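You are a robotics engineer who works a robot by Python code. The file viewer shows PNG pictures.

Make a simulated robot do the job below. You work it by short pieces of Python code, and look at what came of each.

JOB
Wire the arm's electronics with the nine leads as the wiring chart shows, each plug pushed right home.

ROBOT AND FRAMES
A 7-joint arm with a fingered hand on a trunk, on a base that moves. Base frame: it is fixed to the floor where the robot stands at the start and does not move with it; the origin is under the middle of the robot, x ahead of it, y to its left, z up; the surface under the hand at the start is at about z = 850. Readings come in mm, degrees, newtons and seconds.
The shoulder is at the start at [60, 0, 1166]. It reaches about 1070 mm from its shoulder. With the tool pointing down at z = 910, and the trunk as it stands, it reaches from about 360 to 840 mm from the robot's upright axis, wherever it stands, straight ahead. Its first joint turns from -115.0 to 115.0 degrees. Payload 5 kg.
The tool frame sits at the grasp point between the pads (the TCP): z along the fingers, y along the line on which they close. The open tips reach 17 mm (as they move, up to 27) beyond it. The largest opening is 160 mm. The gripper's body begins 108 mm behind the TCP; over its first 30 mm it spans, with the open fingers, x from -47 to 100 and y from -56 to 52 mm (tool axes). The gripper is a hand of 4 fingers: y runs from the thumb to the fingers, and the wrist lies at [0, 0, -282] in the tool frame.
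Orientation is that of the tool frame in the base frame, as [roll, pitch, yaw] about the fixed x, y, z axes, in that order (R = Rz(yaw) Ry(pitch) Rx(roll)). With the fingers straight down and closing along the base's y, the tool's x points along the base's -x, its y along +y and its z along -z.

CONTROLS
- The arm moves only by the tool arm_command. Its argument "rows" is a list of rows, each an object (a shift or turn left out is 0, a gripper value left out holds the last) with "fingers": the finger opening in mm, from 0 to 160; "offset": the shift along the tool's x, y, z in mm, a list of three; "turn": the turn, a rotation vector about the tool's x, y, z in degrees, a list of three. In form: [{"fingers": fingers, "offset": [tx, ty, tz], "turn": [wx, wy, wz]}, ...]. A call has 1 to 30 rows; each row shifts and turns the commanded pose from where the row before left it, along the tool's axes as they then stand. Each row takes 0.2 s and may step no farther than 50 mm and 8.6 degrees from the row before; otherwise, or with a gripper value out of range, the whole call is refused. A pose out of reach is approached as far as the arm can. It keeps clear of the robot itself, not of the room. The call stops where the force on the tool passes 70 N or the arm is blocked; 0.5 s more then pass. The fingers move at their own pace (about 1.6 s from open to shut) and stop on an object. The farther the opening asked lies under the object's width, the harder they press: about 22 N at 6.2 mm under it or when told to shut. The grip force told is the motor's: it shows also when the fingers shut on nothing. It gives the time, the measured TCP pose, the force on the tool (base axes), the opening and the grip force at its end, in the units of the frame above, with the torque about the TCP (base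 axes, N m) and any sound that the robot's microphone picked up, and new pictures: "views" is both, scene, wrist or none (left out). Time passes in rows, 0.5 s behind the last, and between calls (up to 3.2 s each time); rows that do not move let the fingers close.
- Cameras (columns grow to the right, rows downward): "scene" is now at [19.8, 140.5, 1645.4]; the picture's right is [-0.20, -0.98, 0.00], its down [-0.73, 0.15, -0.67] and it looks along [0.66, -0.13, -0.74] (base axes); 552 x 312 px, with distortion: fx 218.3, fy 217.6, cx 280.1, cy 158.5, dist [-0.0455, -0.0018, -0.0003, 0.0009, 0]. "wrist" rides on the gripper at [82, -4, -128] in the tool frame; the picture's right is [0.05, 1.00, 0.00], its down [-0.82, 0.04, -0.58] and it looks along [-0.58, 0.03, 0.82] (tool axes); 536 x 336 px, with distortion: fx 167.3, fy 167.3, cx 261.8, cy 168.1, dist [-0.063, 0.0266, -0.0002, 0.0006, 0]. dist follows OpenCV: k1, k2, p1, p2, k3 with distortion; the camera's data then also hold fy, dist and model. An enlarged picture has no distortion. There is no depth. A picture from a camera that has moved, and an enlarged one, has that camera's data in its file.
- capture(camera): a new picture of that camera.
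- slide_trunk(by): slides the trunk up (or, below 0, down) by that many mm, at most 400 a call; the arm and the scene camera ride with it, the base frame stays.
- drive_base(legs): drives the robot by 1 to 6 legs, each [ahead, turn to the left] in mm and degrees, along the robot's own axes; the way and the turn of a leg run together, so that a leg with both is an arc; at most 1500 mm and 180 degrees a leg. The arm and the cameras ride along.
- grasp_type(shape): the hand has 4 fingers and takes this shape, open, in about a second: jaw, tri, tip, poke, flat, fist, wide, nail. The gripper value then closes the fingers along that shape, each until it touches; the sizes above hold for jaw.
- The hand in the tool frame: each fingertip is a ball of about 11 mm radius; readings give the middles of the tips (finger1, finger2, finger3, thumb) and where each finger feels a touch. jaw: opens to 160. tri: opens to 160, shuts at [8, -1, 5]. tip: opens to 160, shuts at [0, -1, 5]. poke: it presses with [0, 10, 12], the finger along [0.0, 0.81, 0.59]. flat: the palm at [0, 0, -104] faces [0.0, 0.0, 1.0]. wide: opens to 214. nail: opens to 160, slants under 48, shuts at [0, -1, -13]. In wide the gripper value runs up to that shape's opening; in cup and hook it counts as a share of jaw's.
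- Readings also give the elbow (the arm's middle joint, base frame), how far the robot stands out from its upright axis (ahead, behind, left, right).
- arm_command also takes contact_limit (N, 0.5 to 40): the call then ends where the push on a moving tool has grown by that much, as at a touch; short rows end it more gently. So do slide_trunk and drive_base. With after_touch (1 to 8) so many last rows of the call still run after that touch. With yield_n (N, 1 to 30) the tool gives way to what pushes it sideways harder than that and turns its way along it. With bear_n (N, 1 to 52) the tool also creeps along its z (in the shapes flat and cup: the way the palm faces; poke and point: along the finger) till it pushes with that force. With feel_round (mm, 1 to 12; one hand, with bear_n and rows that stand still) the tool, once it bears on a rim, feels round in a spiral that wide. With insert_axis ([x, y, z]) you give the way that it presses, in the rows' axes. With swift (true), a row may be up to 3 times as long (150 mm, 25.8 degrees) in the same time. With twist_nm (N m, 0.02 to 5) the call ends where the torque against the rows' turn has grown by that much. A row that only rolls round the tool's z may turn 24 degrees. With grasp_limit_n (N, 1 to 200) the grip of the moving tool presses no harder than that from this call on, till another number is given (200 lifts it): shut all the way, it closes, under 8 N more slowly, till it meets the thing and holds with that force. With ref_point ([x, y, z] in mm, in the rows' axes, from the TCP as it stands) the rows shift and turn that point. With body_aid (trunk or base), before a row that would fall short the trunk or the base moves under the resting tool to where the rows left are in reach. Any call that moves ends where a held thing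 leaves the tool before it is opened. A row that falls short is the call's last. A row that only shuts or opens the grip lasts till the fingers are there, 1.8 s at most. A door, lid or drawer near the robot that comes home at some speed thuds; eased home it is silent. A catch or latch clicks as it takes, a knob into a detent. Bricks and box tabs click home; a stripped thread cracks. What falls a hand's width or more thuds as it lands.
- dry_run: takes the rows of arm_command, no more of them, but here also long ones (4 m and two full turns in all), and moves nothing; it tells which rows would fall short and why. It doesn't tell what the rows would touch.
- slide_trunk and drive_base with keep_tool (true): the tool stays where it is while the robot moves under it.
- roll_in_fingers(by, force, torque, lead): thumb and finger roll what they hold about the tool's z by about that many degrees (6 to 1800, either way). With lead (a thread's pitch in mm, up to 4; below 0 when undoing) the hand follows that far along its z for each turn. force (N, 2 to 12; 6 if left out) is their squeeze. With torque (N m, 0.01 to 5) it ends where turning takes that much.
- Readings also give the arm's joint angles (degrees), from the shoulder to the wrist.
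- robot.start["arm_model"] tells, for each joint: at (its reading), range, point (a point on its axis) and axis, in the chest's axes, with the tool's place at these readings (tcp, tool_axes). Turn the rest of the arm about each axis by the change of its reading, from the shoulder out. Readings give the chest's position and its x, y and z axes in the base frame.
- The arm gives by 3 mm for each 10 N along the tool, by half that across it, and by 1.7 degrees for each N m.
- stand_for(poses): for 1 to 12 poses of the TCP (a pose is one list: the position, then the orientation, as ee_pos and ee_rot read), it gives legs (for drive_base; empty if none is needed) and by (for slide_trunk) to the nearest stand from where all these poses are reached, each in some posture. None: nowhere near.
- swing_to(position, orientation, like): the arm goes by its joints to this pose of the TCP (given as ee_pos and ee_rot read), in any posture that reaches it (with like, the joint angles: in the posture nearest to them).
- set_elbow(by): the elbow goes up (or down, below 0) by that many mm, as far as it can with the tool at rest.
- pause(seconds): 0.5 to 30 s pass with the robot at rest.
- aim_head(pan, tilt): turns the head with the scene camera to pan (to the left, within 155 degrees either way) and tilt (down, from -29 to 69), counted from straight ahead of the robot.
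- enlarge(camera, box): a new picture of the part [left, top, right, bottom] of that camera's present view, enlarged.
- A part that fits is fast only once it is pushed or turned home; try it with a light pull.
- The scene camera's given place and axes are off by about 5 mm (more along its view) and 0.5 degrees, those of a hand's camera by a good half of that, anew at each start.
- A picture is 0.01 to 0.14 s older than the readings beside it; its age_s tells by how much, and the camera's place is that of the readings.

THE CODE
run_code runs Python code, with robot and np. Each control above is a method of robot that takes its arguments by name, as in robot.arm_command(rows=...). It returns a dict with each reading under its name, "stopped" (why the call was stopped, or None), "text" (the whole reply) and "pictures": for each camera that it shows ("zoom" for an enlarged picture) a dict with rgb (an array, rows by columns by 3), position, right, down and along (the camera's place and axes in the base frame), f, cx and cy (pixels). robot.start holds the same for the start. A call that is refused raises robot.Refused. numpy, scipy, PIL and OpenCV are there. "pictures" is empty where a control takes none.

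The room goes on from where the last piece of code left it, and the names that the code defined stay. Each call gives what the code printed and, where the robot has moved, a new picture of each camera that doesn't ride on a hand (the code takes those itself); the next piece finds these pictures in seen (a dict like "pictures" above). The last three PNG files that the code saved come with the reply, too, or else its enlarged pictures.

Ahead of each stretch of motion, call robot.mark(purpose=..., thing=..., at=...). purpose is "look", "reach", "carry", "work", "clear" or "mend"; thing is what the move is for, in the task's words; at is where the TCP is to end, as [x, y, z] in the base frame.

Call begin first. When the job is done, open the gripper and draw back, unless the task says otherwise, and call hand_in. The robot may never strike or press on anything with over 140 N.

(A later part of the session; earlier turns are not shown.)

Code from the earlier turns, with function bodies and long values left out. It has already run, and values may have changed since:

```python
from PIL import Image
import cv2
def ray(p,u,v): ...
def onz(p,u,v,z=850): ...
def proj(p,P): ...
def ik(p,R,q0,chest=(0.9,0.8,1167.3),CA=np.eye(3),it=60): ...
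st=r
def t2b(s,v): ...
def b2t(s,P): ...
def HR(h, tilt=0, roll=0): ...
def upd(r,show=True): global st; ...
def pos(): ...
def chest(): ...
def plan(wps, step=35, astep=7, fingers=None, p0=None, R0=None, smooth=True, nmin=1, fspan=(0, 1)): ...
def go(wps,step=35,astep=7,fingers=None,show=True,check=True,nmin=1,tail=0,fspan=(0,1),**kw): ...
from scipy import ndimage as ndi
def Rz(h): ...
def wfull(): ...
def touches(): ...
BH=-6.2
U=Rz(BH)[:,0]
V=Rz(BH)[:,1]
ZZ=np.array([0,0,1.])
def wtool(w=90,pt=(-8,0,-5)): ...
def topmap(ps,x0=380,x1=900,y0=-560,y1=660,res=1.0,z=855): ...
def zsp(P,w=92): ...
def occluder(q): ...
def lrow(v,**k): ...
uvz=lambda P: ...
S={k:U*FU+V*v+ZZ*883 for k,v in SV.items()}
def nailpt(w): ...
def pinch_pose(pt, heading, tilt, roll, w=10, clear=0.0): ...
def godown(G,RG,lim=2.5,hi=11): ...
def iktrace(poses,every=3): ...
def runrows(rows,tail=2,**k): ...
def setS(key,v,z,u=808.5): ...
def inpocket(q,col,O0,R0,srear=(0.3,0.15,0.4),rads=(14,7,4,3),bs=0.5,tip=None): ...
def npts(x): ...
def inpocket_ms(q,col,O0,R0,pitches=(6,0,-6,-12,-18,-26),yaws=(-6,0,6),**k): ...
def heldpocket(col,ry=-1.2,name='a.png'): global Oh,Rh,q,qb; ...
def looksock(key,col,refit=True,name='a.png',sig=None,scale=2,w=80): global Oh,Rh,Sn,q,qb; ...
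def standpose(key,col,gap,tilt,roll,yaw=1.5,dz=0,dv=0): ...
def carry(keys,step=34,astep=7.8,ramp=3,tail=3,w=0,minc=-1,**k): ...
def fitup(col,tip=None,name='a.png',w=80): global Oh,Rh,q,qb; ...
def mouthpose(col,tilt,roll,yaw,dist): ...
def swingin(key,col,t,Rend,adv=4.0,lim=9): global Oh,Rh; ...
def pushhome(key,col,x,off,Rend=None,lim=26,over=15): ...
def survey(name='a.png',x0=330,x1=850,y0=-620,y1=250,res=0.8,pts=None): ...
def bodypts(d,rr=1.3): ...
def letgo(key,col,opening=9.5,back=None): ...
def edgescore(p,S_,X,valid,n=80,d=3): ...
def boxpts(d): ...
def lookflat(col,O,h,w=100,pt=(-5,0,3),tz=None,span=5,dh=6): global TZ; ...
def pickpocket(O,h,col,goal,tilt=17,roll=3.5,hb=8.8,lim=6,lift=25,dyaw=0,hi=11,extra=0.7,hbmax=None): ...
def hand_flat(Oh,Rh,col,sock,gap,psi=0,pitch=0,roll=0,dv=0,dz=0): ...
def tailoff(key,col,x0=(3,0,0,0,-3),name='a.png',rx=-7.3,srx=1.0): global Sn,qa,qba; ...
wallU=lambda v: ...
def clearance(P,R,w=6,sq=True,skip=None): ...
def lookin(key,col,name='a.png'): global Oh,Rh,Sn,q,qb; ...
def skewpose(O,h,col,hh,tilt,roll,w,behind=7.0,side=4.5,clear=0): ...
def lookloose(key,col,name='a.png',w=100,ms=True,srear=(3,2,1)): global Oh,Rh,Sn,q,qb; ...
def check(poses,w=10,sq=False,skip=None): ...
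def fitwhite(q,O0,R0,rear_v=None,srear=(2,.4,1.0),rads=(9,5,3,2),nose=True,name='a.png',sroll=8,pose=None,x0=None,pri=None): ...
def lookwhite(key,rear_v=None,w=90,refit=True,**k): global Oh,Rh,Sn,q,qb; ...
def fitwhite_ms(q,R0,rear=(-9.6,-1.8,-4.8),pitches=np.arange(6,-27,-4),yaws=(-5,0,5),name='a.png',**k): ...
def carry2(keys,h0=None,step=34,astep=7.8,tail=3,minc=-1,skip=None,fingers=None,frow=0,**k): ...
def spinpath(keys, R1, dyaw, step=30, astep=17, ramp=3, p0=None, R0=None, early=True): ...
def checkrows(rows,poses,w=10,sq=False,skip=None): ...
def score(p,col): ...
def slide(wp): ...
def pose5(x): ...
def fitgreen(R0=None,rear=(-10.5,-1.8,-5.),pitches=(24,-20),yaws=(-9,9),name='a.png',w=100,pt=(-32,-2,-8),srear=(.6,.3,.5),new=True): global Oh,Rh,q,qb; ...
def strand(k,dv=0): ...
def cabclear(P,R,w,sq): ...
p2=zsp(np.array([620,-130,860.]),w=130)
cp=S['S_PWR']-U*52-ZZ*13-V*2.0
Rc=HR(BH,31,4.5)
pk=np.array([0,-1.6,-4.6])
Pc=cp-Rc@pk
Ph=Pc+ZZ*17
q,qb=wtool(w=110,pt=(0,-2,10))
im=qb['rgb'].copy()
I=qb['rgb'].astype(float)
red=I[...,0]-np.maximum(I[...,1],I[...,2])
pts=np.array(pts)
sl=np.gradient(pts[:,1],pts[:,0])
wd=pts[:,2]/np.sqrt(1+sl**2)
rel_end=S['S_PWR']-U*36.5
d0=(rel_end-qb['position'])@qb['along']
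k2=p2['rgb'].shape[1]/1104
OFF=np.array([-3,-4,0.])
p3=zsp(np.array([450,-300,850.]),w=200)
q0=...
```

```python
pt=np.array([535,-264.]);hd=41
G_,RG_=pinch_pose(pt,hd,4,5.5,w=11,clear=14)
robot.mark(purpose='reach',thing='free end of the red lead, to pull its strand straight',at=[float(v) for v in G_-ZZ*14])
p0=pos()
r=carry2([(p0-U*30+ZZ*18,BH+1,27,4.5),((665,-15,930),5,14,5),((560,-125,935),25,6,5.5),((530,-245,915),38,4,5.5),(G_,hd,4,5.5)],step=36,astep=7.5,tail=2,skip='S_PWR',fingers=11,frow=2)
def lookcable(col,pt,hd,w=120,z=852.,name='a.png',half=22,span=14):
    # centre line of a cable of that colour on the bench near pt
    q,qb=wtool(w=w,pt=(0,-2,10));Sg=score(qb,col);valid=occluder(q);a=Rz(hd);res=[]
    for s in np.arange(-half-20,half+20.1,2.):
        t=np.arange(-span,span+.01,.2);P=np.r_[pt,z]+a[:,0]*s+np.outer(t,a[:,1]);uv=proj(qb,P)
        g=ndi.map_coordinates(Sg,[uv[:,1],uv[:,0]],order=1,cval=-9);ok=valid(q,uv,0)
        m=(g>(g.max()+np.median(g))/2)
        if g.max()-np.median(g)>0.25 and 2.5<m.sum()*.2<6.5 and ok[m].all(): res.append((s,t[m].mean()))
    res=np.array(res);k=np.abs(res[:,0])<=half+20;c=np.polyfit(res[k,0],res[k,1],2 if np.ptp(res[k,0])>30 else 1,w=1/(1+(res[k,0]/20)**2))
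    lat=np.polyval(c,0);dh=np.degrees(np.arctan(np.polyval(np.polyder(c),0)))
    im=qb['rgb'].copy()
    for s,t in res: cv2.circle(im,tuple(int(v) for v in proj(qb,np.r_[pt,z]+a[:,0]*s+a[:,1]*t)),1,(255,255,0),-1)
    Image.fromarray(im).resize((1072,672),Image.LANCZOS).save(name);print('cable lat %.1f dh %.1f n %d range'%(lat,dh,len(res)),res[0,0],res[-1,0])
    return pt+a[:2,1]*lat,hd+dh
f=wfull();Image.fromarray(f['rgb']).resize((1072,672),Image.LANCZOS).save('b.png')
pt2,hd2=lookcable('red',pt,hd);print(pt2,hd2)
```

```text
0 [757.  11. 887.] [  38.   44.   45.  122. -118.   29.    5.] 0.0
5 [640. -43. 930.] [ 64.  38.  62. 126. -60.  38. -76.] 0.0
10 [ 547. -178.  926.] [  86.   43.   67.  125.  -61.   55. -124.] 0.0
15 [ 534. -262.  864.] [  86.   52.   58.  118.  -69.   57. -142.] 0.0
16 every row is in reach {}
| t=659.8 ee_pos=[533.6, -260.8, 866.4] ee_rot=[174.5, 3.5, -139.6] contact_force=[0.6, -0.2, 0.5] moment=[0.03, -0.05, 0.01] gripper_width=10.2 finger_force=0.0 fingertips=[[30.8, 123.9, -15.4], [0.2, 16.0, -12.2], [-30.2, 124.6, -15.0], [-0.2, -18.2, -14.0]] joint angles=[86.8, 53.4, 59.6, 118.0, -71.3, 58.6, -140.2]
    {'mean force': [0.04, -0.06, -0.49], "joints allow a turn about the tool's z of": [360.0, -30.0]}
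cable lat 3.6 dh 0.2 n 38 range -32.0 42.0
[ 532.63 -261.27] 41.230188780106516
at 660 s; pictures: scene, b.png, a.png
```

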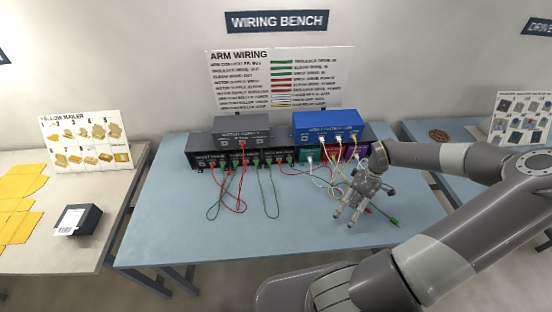

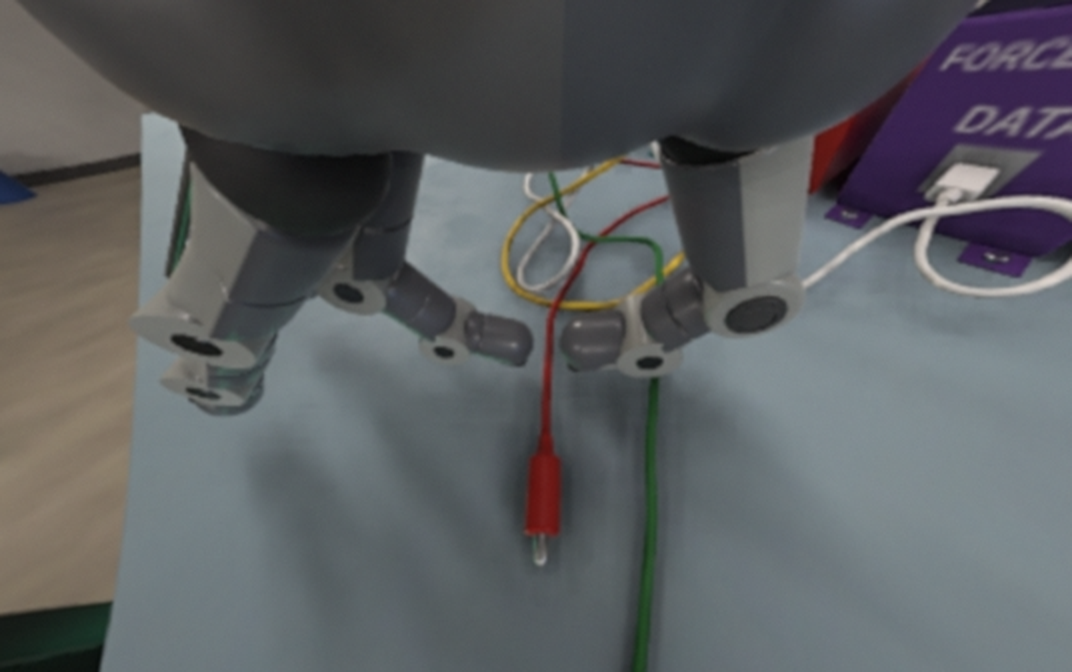

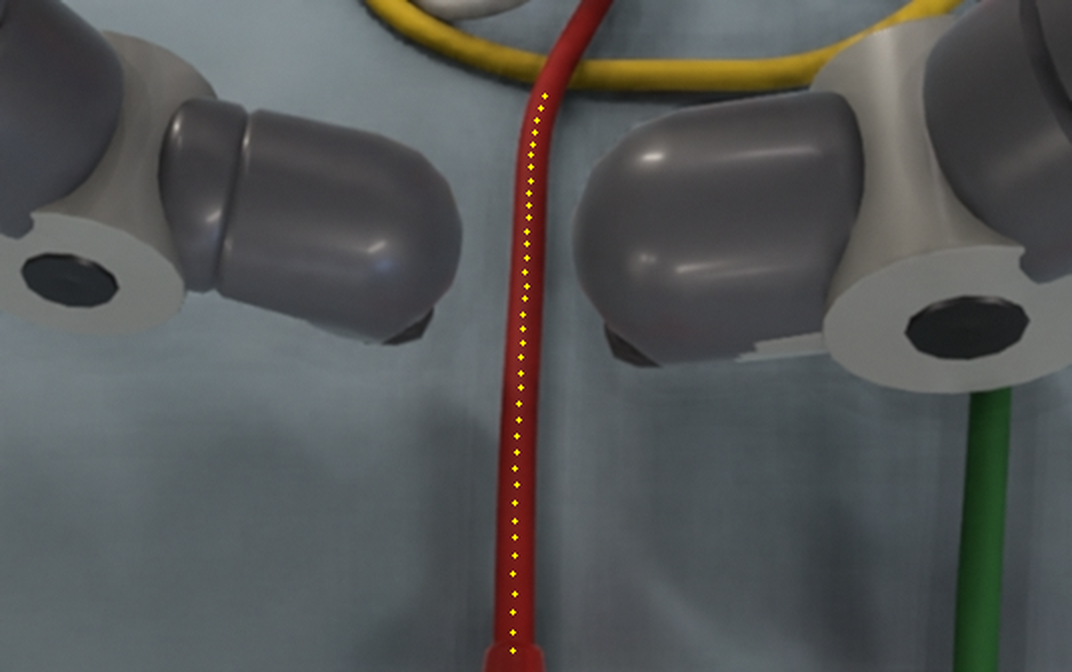

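```python
qa,qba=wtool(w=130,pt=tuple(b2t(st,np.array([615,-200,865.]))));Image.fromarray(qba['rgb']).resize((1072,672),Image.LANCZOS).save('a.png')
p2=zsp(np.array([620,-200,860.]),w=92);Image.fromarray(p2['rgb']).resize((1104,624),Image.LANCZOS).save('b.png')
```

```text
at 660 s; pictures: a.png, b.png
```

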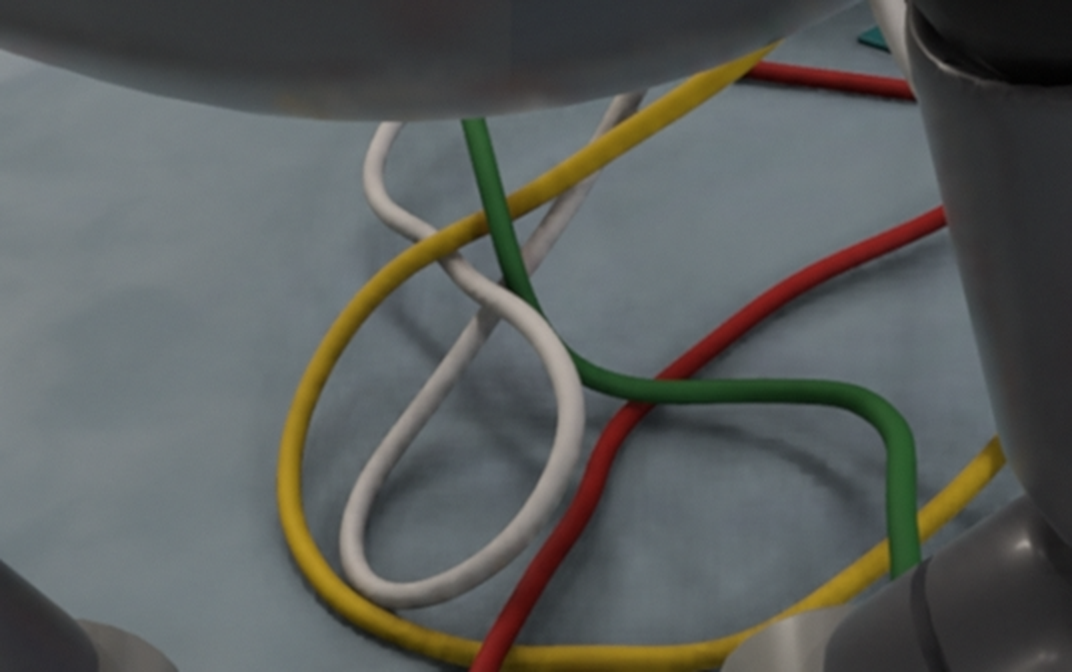

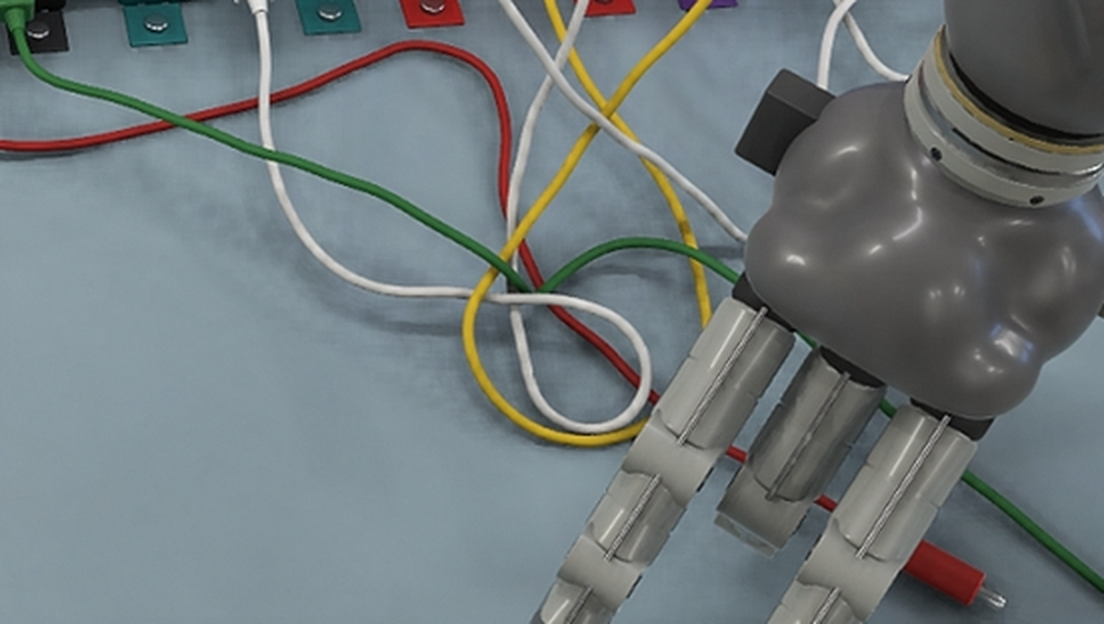

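```python
G_,RG_=pinch_pose(pt2,hd2,4,5.5,w=10.2,clear=0)
godown(G_,RG_,hi=9)
r=upd(robot.arm_command(rows=[lrow(ZZ*0.3),dict(fingers=0)],grasp_limit_n=3))
q,qb=wtool(w=110,pt=(0,-2,5));Image.fromarray(qb['rgb']).resize((1072,672),Image.LANCZOS).save('a.png')
```

```text
| t=662.1 ee_pos=[530.5, -261.5, 850.7] ee_rot=[174.6, 4.1, -139.3] contact_force=[-0.1, -0.3, 2.0] moment=[-0.03, -0.04, -0.01] gripper_width=10.9 finger_force=0.1 fingertips=[[30.8, 123.9, -15.4], [0.2, 16.0, -12.2], [-30.2, 124.6, -15.0], [-0.2, -18.2, -14.0]] joint angles=[86.5, 54.7, 58.0, 118.2, -72.4, 56.6, -139.5]
    {'stopped': "stopped in row 5: the force on the tool changed by as much as was asked; the commanded pose now lies on the row's line, as far along as the tool got", 'touch': [None, None, None, [1.4, -19.1, -2.4]], "joints allow a turn about the tool's z of": [360.0, -30.0], 'stopped in row 5': "the force on the tool changed by as much as was asked; the commanded pose now lies on the row's line, as far along as the tool got"}
[None, None, None, array([ 542. , -277. ,  851.2])]
| t=663.5 ee_pos=[529.9, -262.1, 851.1] ee_rot=[174.7, 4.0, -139.2] contact_force=[0.5, 0.4, 1.5] moment=[-0.01, -0.04, 0.01] gripper_width=0.1 finger_force=2.9 fingertips=[[30.0, 122.5, -12.5], [0.3, 8.2, -11.4], [-30.8, 123.6, -13.8], [0.2, -12.1, -12.9]] joint angles=[86.5, 54.6, 58.1, 118.2, -72.3, 56.6, -139.6]
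    {'touch': [None, None, None, [0.6, -13.5, -0.7]], "joints allow a turn about the tool's z of": [360.0, -30.0]}
at 663 s; pictures: scene, a.png
```

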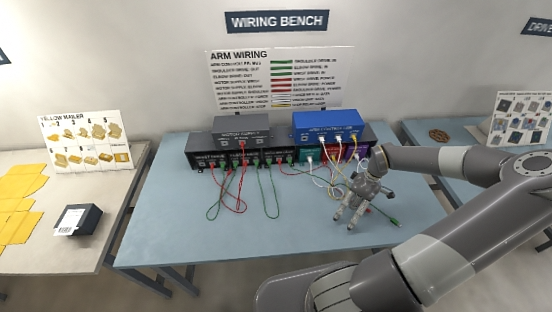

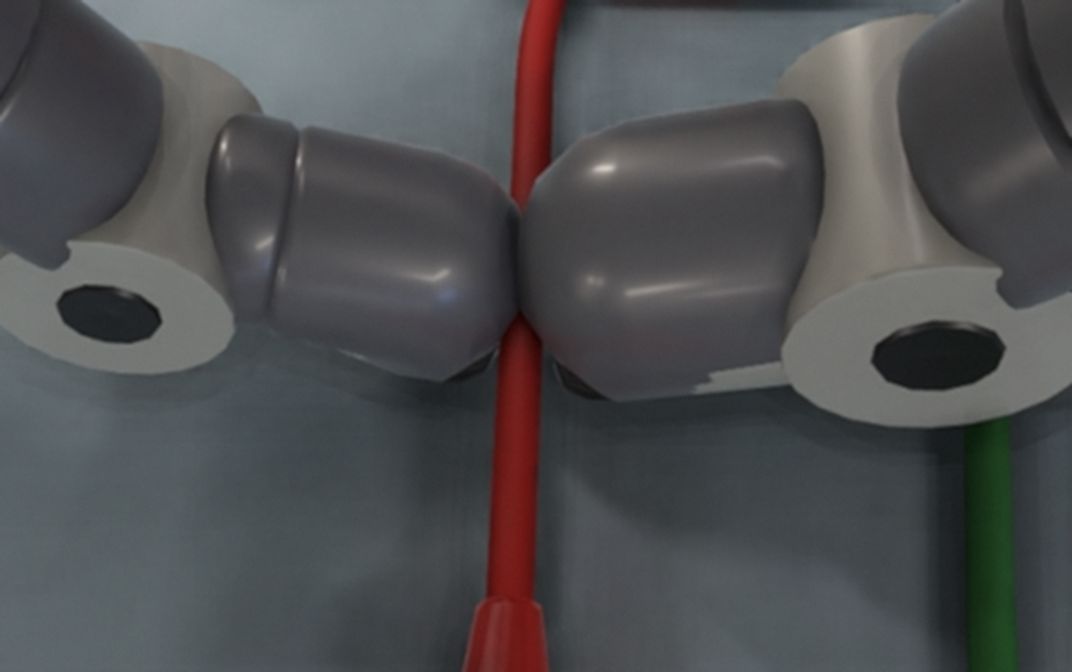

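```python
robot.mark(purpose='work',thing='red lead: pull its strand straight, away from the wall',at=[423.,-301.,860.])
p0=pos()
r=carry2([(p0+[-8,-3,8],41,4,5.5),((450,-291,860),39,3,5.5)],step=16,astep=4,tail=1)
p2=zsp(np.array([620,-150,860.]),w=130);Image.fromarray(p2['rgb']).resize((1104,624),Image.LANCZOS).save('b.png')
f=wfull();Image.fromarray(f['rgb']).resize((1072,672),Image.LANCZOS).save('a.png')
```

```text
0 [ 530. -263.  854.] [  87.   54.   58.  118.  -72.   57. -140.] 0.0
5 [ 471. -284.  860.] [  96.   51.   59.  123.  -72.   55. -143.] 0.0
8 [ 450. -291.  860.] [  99.   50.   59.  125.  -72.   55. -144.] 0.0
9 every row is in reach {'thumb:tab': 4.7}
| t=665.6 ee_pos=[448.7, -289.0, 859.9] ee_rot=[174.4, 2.7, -141.2] contact_force=[1.0, -0.3, -0.8] moment=[-0.01, -0.01, 0.01] gripper_width=0.1 finger_force=3.0 fingertips=[[29.6, 110.7, -5.3], [0.3, 8.2, -11.4], [-29.8, 111.0, -3.1], [0.2, -12.1, -12.9]] joint angles=[98.2, 49.9, 58.6, 125.3, -71.7, 54.7, -144.0]
    {"joints allow a turn about the tool's z of": [360.0, -30.0]}
at 666 s; pictures: scene, b.png, a.png
```

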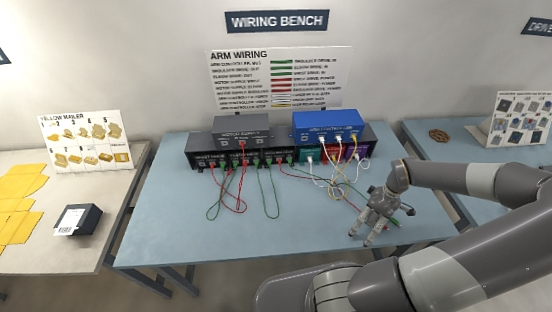

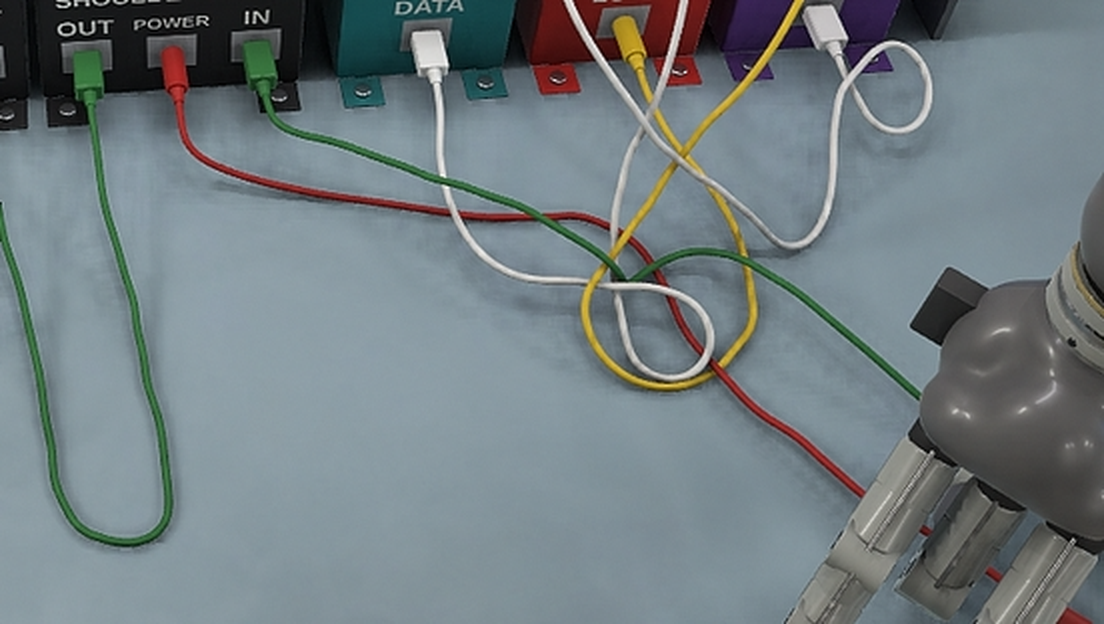

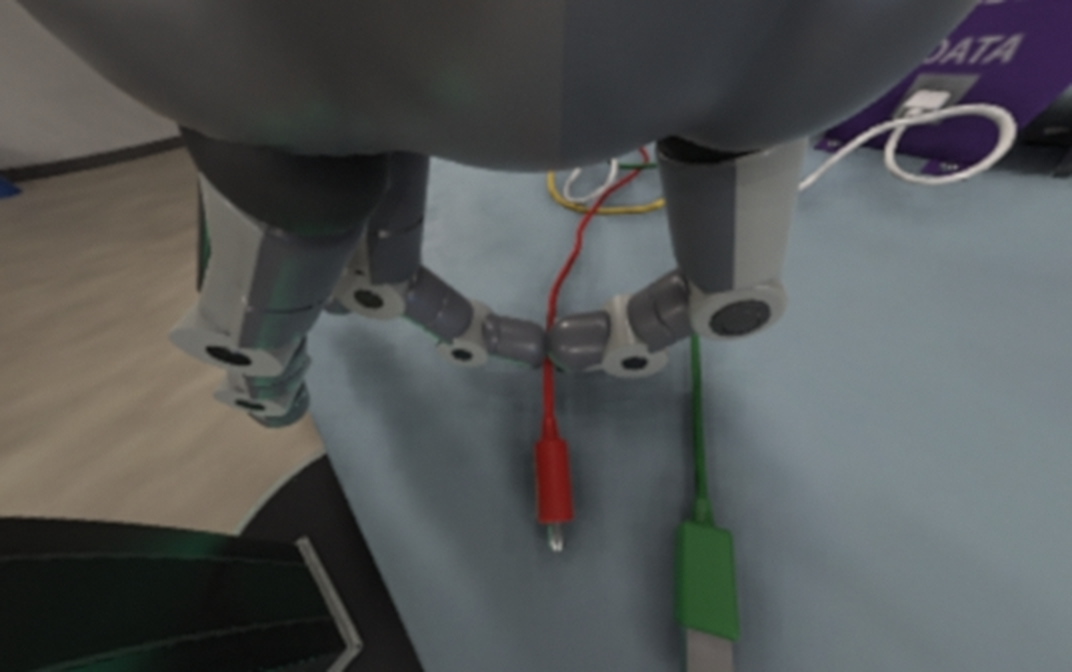

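```python
r=go([(np.array([418,-301,859.]),HR(38,2,5.5))],step=5,contact_limit=2.5)
p2=zsp(np.array([620,-150,860.]),w=130);Image.fromarray(p2['rgb']).resize((1104,624),Image.LANCZOS).save('b.png')
f=wfull();Image.fromarray(f['rgb']).resize((1072,672),Image.LANCZOS).save('a.png')
```

```text
| t=667.8 ee_pos=[419.8, -302.6, 858.8] ee_rot=[174.4, 2.3, -142.0] contact_force=[-0.2, -0.3, -1.3] moment=[0.04, 0.01, 0.02] gripper_width=0.1 finger_force=3.0 fingertips=[[29.6, 110.7, -5.3], [0.3, 8.2, -11.4], [-29.8, 111.0, -3.1], [0.2, -12.1, -12.9]] joint angles=[102.1, 48.5, 57.7, 126.9, -71.6, 53.5, -146.0]
    {"joints allow a turn about the tool's z of": [360.0, -30.0]}
at 668 s; pictures: scene, b.png, a.png
```

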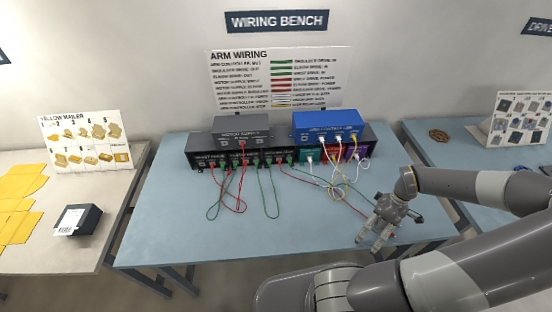

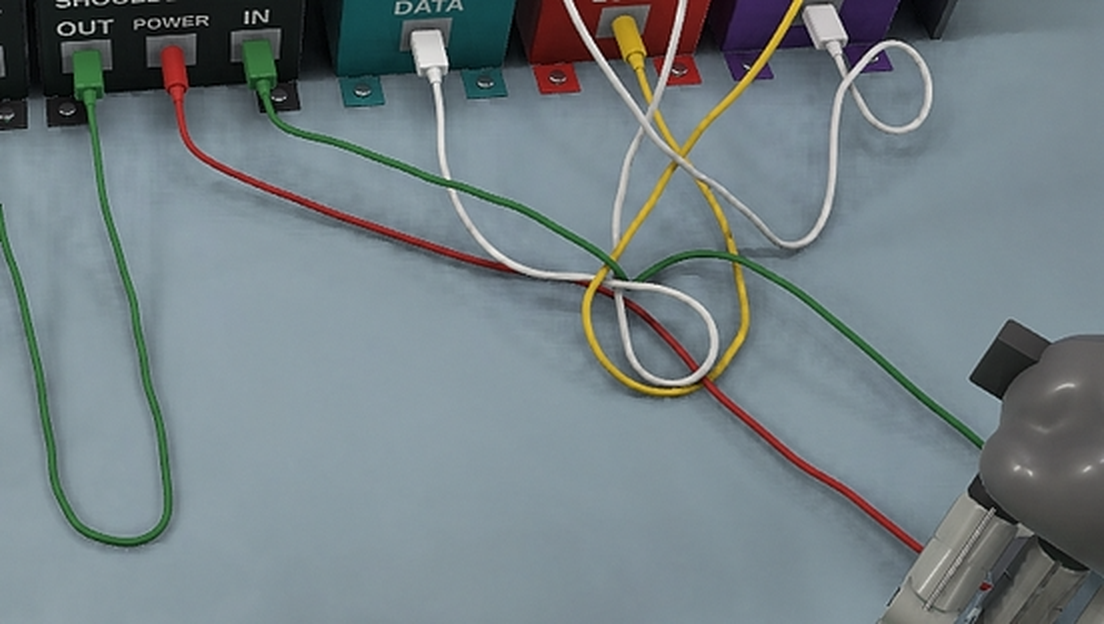

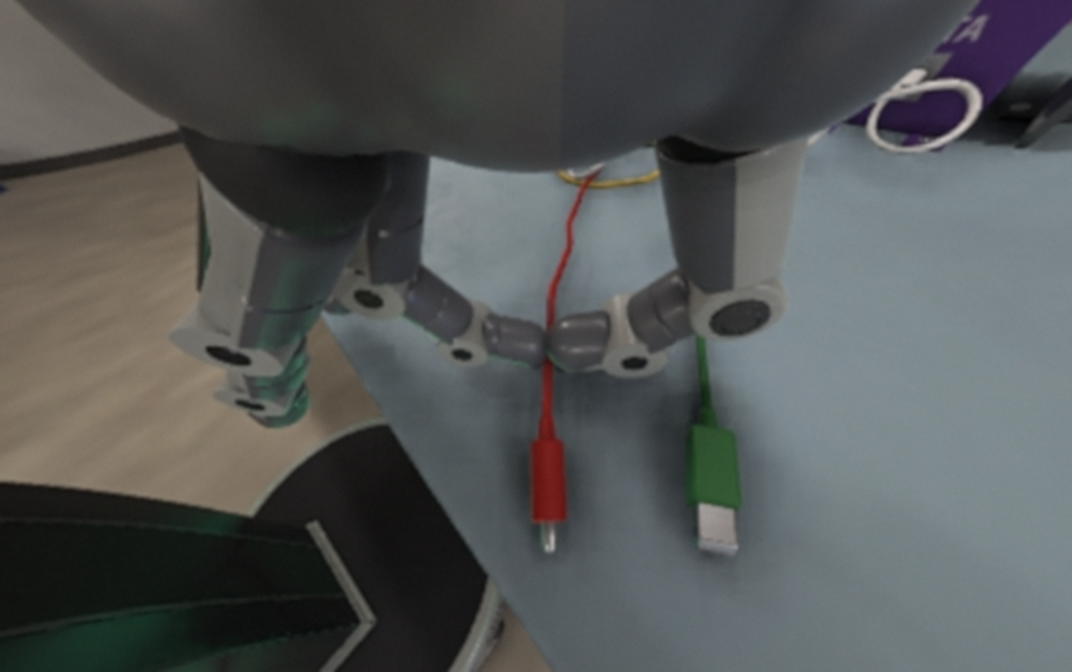

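```python
robot.mark(purpose='clear',thing='free end of the red lead',at=[float(v) for v in pos()+ZZ*40])
rows,_=plan([(np.array([420.5,-302,853.5]),HR(38,2,7))],step=3)
rows+=[dict(fingers=10.5)]
r=upd(robot.arm_command(rows=rows))
p2=zsp(np.array([660,-100,860.]),w=92);Image.fromarray(p2['rgb']).resize((1104,624),Image.LANCZOS).save('b.png')
im,tp=topmap([p2],x0=520,x1=820,y0=-280,y1=120,res=0.4,z=852);Image.fromarray(im).save('a.png')
```

```text
| t=669.1 ee_pos=[418.1, -301.9, 852.7] ee_rot=[173.3, 1.9, -142.7] contact_force=[-0.6, -0.6, -0.6] moment=[-0.01, 0.0, -0.01] gripper_width=10.0 finger_force=0.0 fingertips=[[29.8, 124.4, -14.9], [0.0, 15.2, -11.7], [-29.9, 123.6, -13.4], [-0.1, -18.7, -13.9]] joint angles=[100.9, 49.4, 56.8, 126.0, -71.5, 54.4, -145.9]
    {"joints allow a turn about the tool's z of": [360.0, -30.0]}
at 669 s; pictures: scene, b.png, a.png
```

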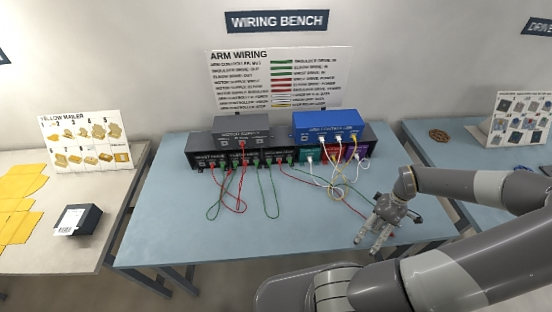

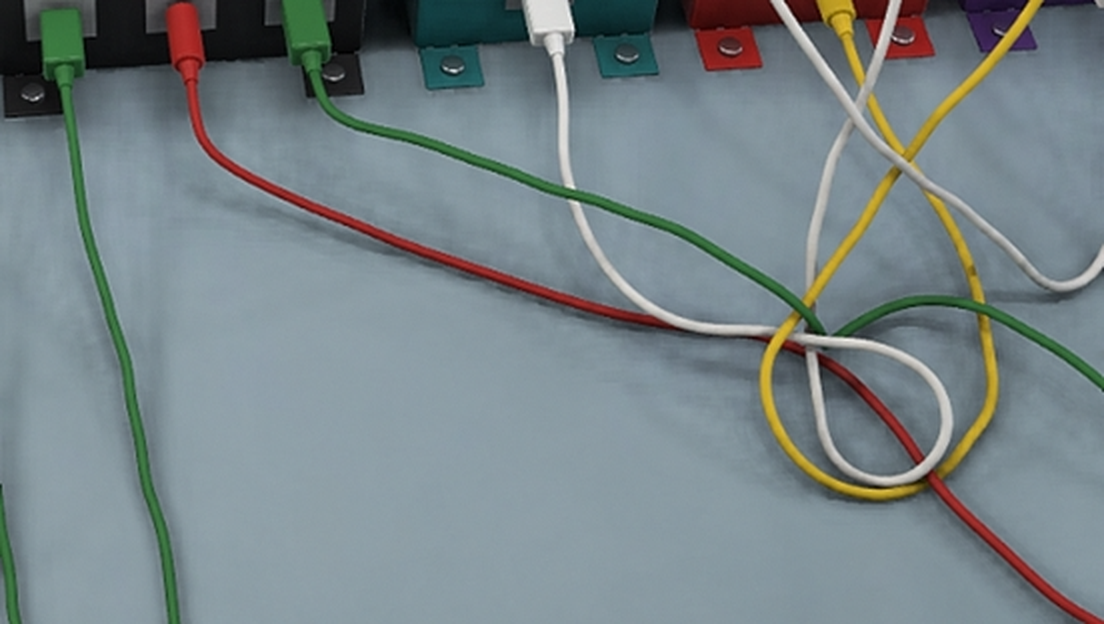

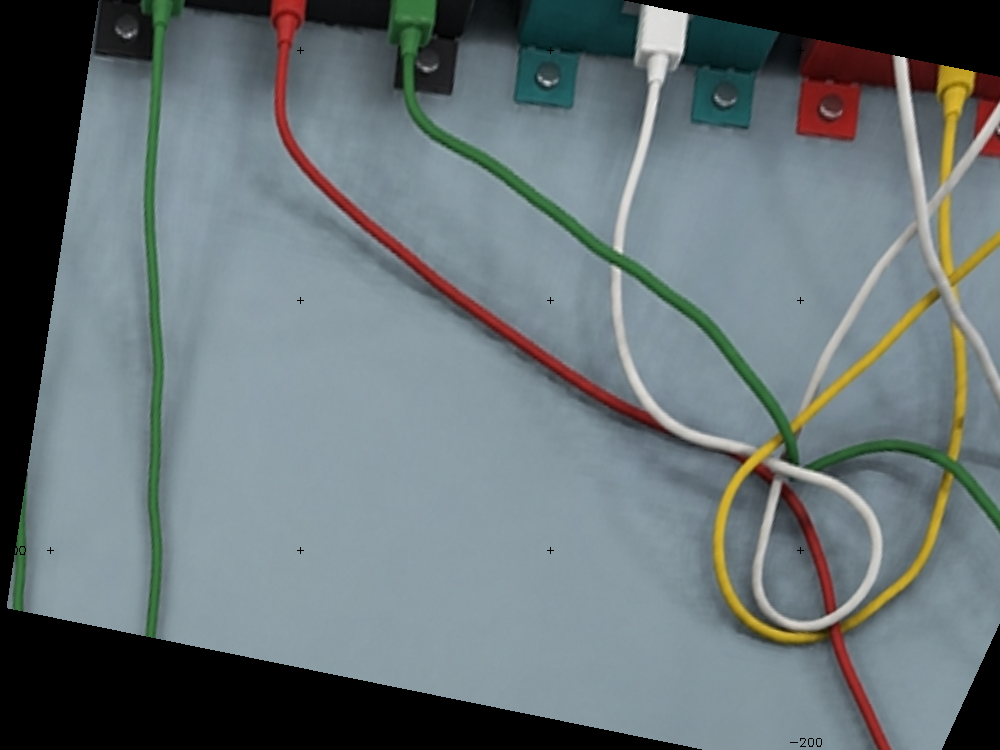

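```python
pt=np.array([683,-82.]);hd=58
G_,RG_=pinch_pose(pt,hd,4,2.5,w=10,clear=24)
robot.mark(purpose='reach',thing='red lead on its socket side, to draw its free end back through the yellow loop',at=[float(v) for v in G_-ZZ*24])
p0=pos()
r=carry2([(p0+[3,3,35],38,2,6),((490,-205,930),44,3,5),((600,-95,930),54,4,3),((672,-80,905),58,4,2.5),(G_,hd,4,2.5)],step=36,astep=7.5,tail=2)
f=wfull();Image.fromarray(f['rgb']).resize((1072,672),Image.LANCZOS).save('b.png')
pt2,hd2=lookcable('red',pt,hd,z=854.);print(pt2,hd2)
```

```text
0 [ 419. -301.  861.] [ 102.   48.   58.  126.  -71.   55. -147.] 0.0
5 [ 494. -205.  924.] [  94.   43.   70.  130.  -65.   58. -141.] 0.0
10 [621. -92. 922.] [  67.   48.   66.  119.  -68.   61. -133.] 0.0
14 [682. -81. 873.] [  56.   56.   59.  108.  -73.   61. -134.] 0.0
15 every row is in reach {}
| t=672.6 ee_pos=[683.1, -82.1, 872.7] ee_rot=[177.5, 3.9, -122.0] contact_force=[-0.6, 0.2, 0.6] moment=[0.0, -0.04, -0.01] gripper_width=10.1 finger_force=0.0 fingertips=[[29.8, 124.4, -14.9], [0.0, 15.2, -11.7], [-29.9, 123.6, -13.4], [-0.1, -18.7, -13.9]] joint angles=[55.9, 56.8, 59.2, 107.8, -73.1, 61.4, -134.2]
    {'mean force': [-0.01, -0.17, -0.29], "joints allow a turn about the tool's z of": [360.0, -40.0]}
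cable lat -6.0 dh -2.8 n 32 range -32.0 42.0
[688.05 -85.16] 55.182858731013134
at 673 s; pictures: scene, b.png, a.png
```

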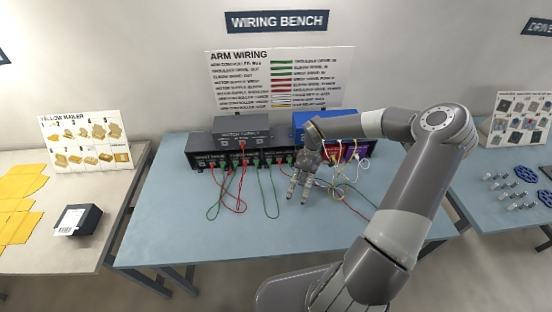

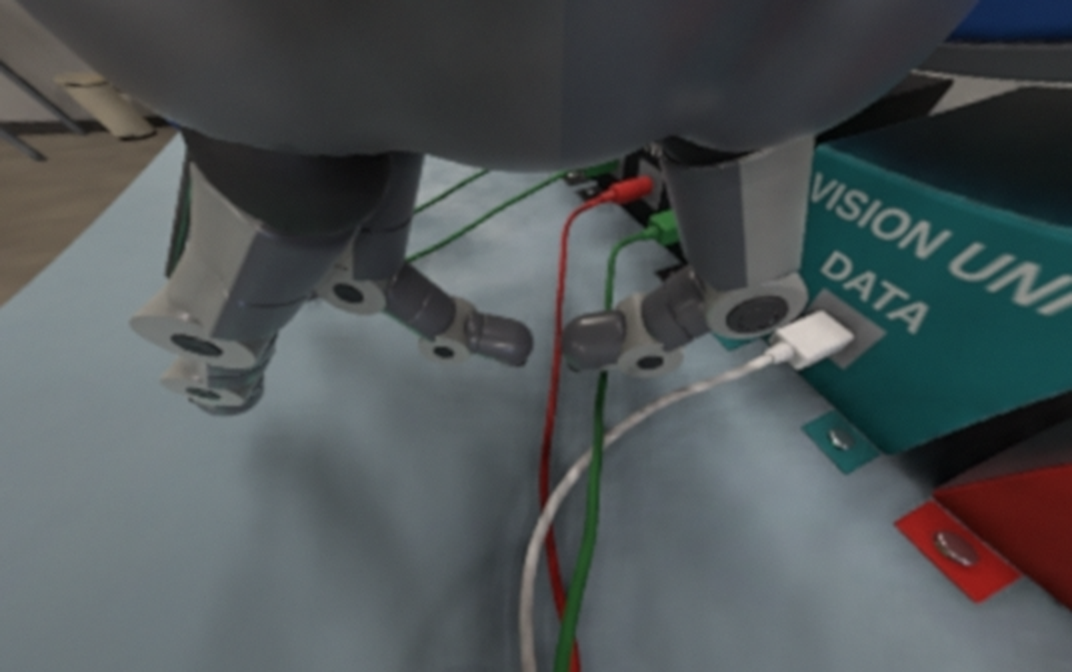

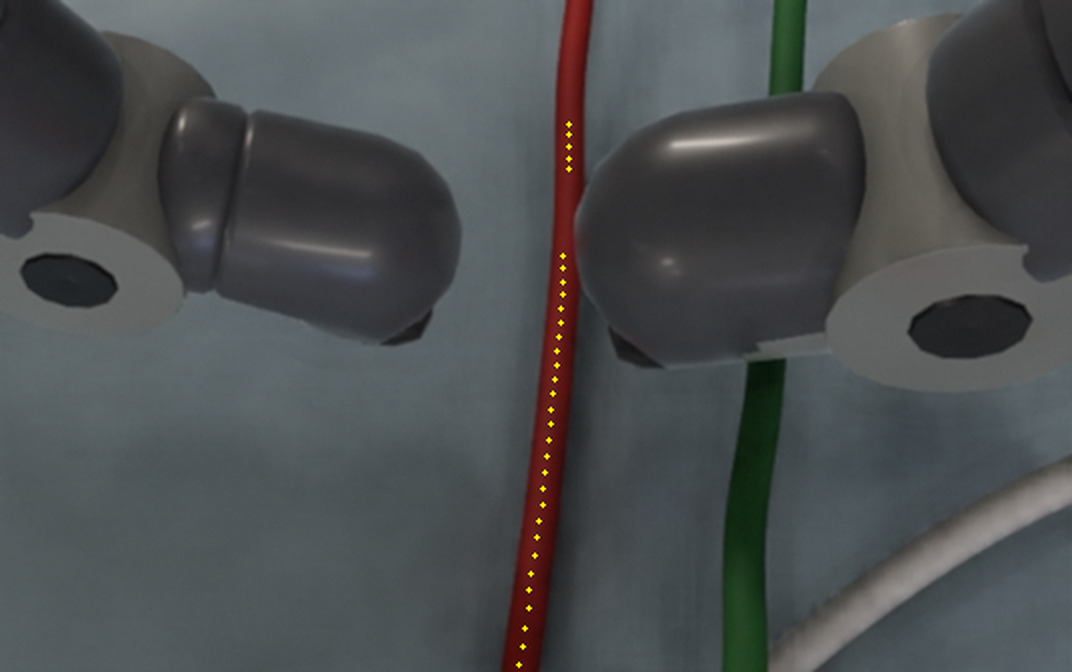

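```python
pt3,hd3=lookcable('red',pt2+Rz(hd2)[:2,0]*22,hd2,z=856.);print(pt3,hd3)
G_,RG_=pinch_pose(pt3+Rz(hd3)[:2,1]*2.0,hd3+3,6,2.5,w=10,clear=2.0)
print(clearance(G_,RG_,10,False))
go([(G_+ZZ*14,RG_),(G_+ZZ*4.5,RG_)],step=7,check=False,show=False)
rows,_=plan([(G_-ZZ*1.5,RG_)],step=1.5,p0=G_+ZZ*4.5,R0=RG_,smooth=False)
r=upd(robot.arm_command(rows=rows,contact_limit=2.5));print([None if t is None else t.round(1) for t in touches()])
q,qb=wtool(w=120,pt=(0,-2,5));Image.fromarray(qb['rgb']).resize((1072,672),Image.LANCZOS).save('a.png');print(t2b(st,nailpt(10)))
```

```text
cable lat 0.4 dh 2.0 n 36 range -42.0 40.0
[700.31 -66.89] 57.22331786120809
{'fin:tab': 3.7, 'thumb:tab': 2.0}
| t=675.4 ee_pos=[696.9, -60.5, 850.7] ee_rot=[177.5, 5.6, -120.2] contact_force=[-0.3, 0.4, 2.0] moment=[-0.02, -0.08, 0.03] gripper_width=11.4 finger_force=0.1 fingertips=[[29.8, 124.4, -14.9], [0.0, 15.2, -11.7], [-29.9, 123.6, -13.4], [-0.1, -18.7, -13.9]] joint angles=[53.2, 59.9, 57.9, 106.2, -73.9, 58.9, -133.7]
    {"joints allow a turn about the tool's z of": [360.0, -40.0]}
[None, None, None, None]
[709.54 -78.   850.59]
at 675 s; pictures: scene, a.png
```

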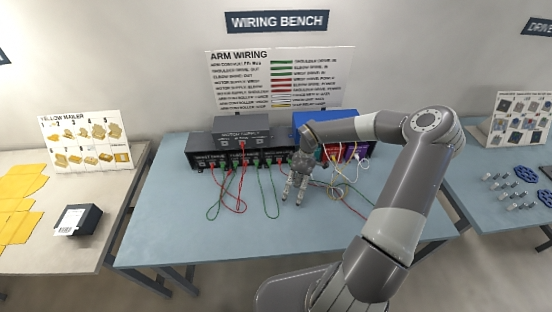

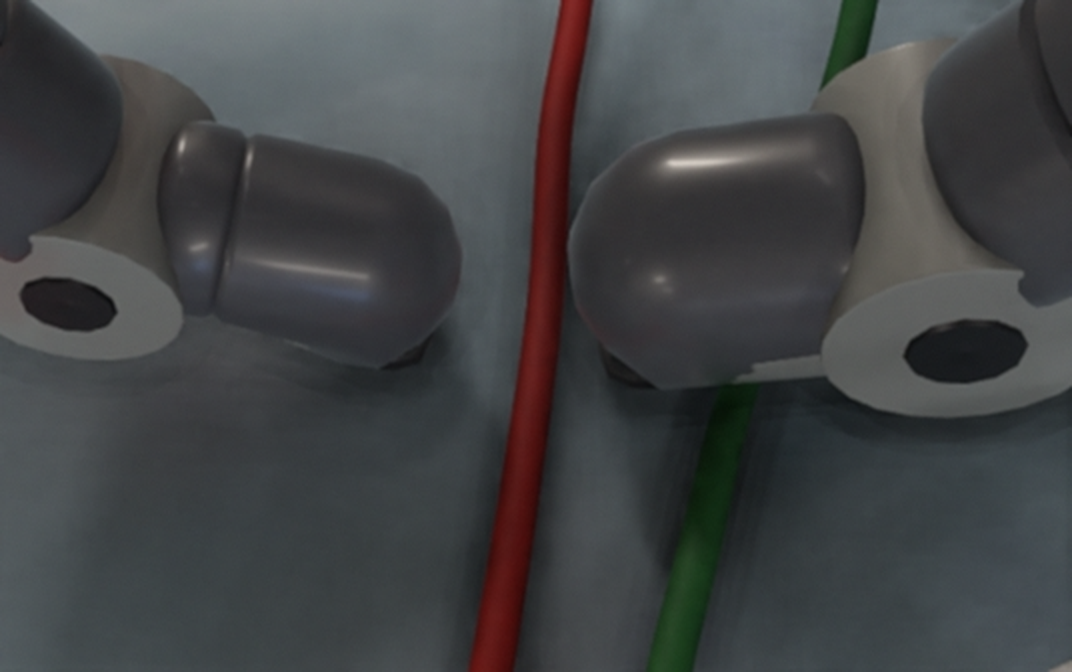

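```python
r=upd(robot.arm_command(rows=[lrow(ZZ*0.4-Rz(hd3)[:,1]*1.5),dict(fingers=0)],grasp_limit_n=2))
robot.mark(purpose='work',thing='red lead: draw its free end back out of the yellow loop',at=[520.,150.,880.])
p0=pos()
r=carry2([(p0+[-3,3,16],58,6,5),((690,-15,878),48,6,6),((690,45,880),35,6,6)],step=16,astep=5,tail=1)
p2=zsp(np.array([600,-120,860.]),w=150);Image.fromarray(p2['rgb']).resize((1104,624),Image.LANCZOS).save('b.png')
f=wfull();Image.fromarray(f['rgb']).resize((1072,672),Image.LANCZOS).save('a.png')
```

```text
| t=676.6 ee_pos=[698.8, -62.1, 852.4] ee_rot=[177.5, 5.8, -120.1] contact_force=[2.0, 0.7, 5.2] moment=[-0.05, -0.05, 0.04] gripper_width=0.1 finger_force=1.8 fingertips=[[29.8, 124.4, -14.9], [-0.4, 6.6, -10.4], [-29.9, 123.6, -13.4], [-0.5, -10.9, -13.3]] joint angles=[53.2, 59.8, 57.9, 106.0, -73.8, 59.0, -133.9]
    {"joints allow a turn about the tool's z of": [360.0, -40.0]}
0 [698. -61. 856.] [  53.   60.   58.  106.  -73.   60. -134.] 0.0
5 [690.  -7. 878.] [  51.   57.   60.  108.  -70.   59. -117.] 0.0
10 [690.  45. 880.] [ 45.  55.  60. 110. -69.  55. -98.] 0.0
11 every row is in reach {}
| t=679.1 ee_pos=[689.3, 45.5, 877.6] ee_rot=[173.9, 5.8, -145.4] contact_force=[-0.1, -1.1, -0.7] moment=[0.03, 0.0, 0.01] gripper_width=0.1 finger_force=2.3 fingertips=[[30.0, 116.0, -6.9], [-0.4, 6.6, -10.4], [-30.1, 114.7, -7.1], [0.1, -11.6, -12.9]] joint angles=[45.4, 56.1, 60.2, 110.2, -70.5, 55.8, -97.4]
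    {"joints allow a turn about the tool's z of": [360.0, -70.0]}
at 679 s; pictures: scene, b.png, a.png
```

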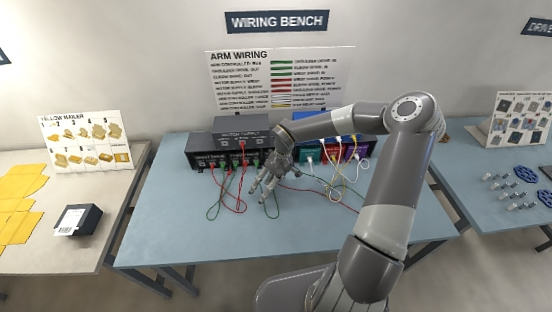

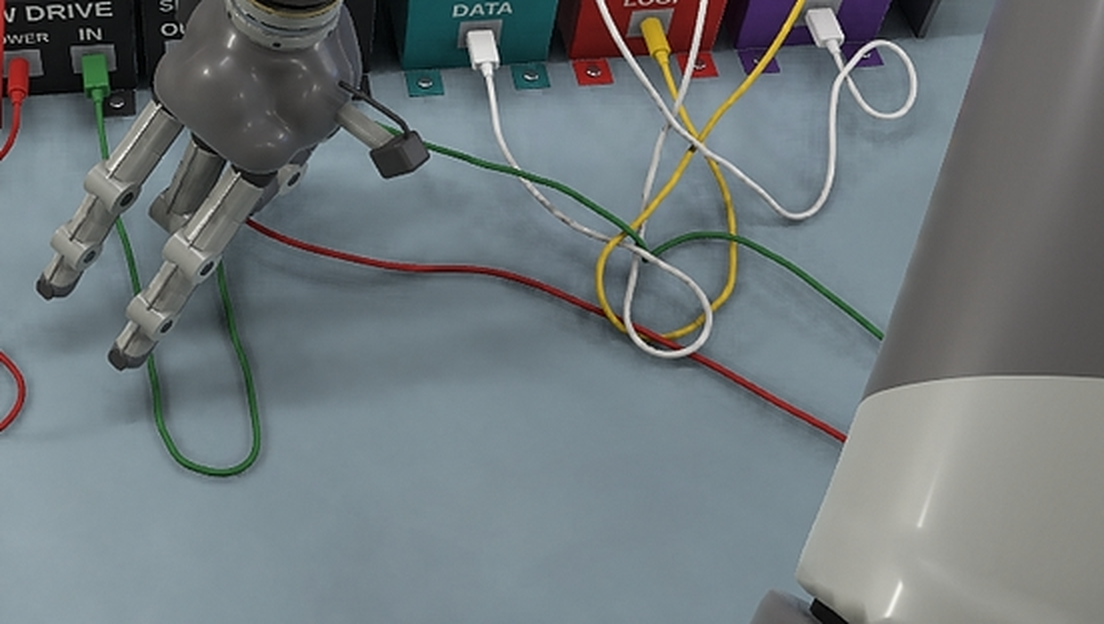

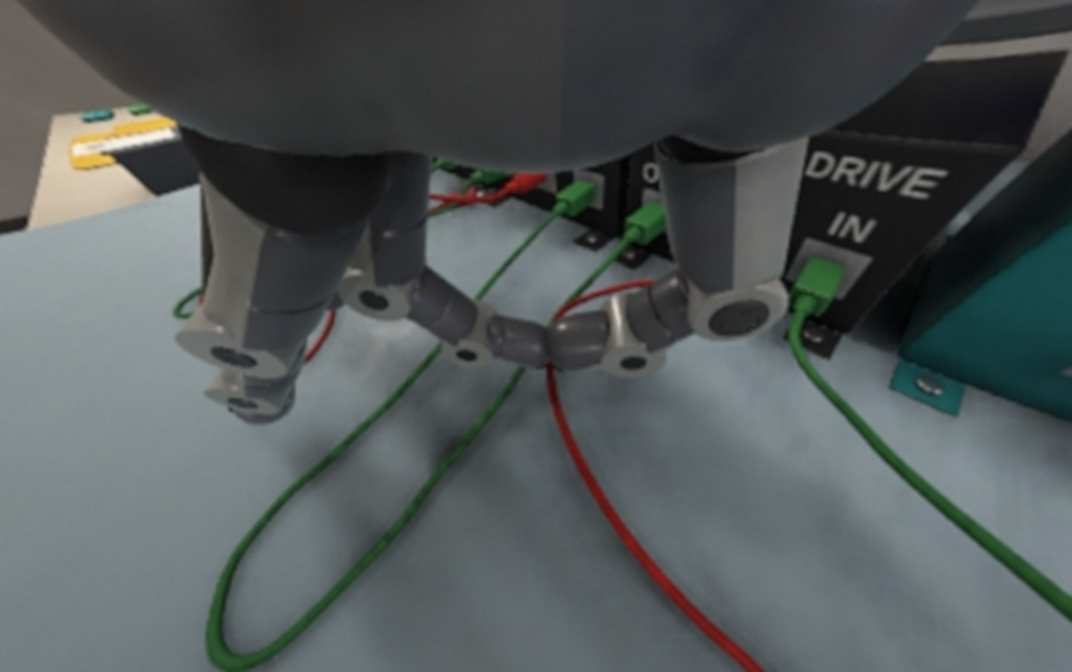

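```python
robot.mark(purpose='clear',thing='red lead',at=[float(v) for v in pos()+ZZ*20])
r=upd(robot.arm_command(rows=[lrow(-ZZ*6-V*6),dict(fingers=10.5)]),False)
p2=zsp(np.array([610,-120,860.]),w=92);Image.fromarray(p2['rgb']).resize((1104,624),Image.LANCZOS).save('b.png')
im,tp=topmap([p2],x0=480,x1=760,y0=-300,y1=100,res=0.4,z=852);Image.fromarray(im).save('a.png')
```

```text
at 680 s; pictures: scene, b.png, a.png
```

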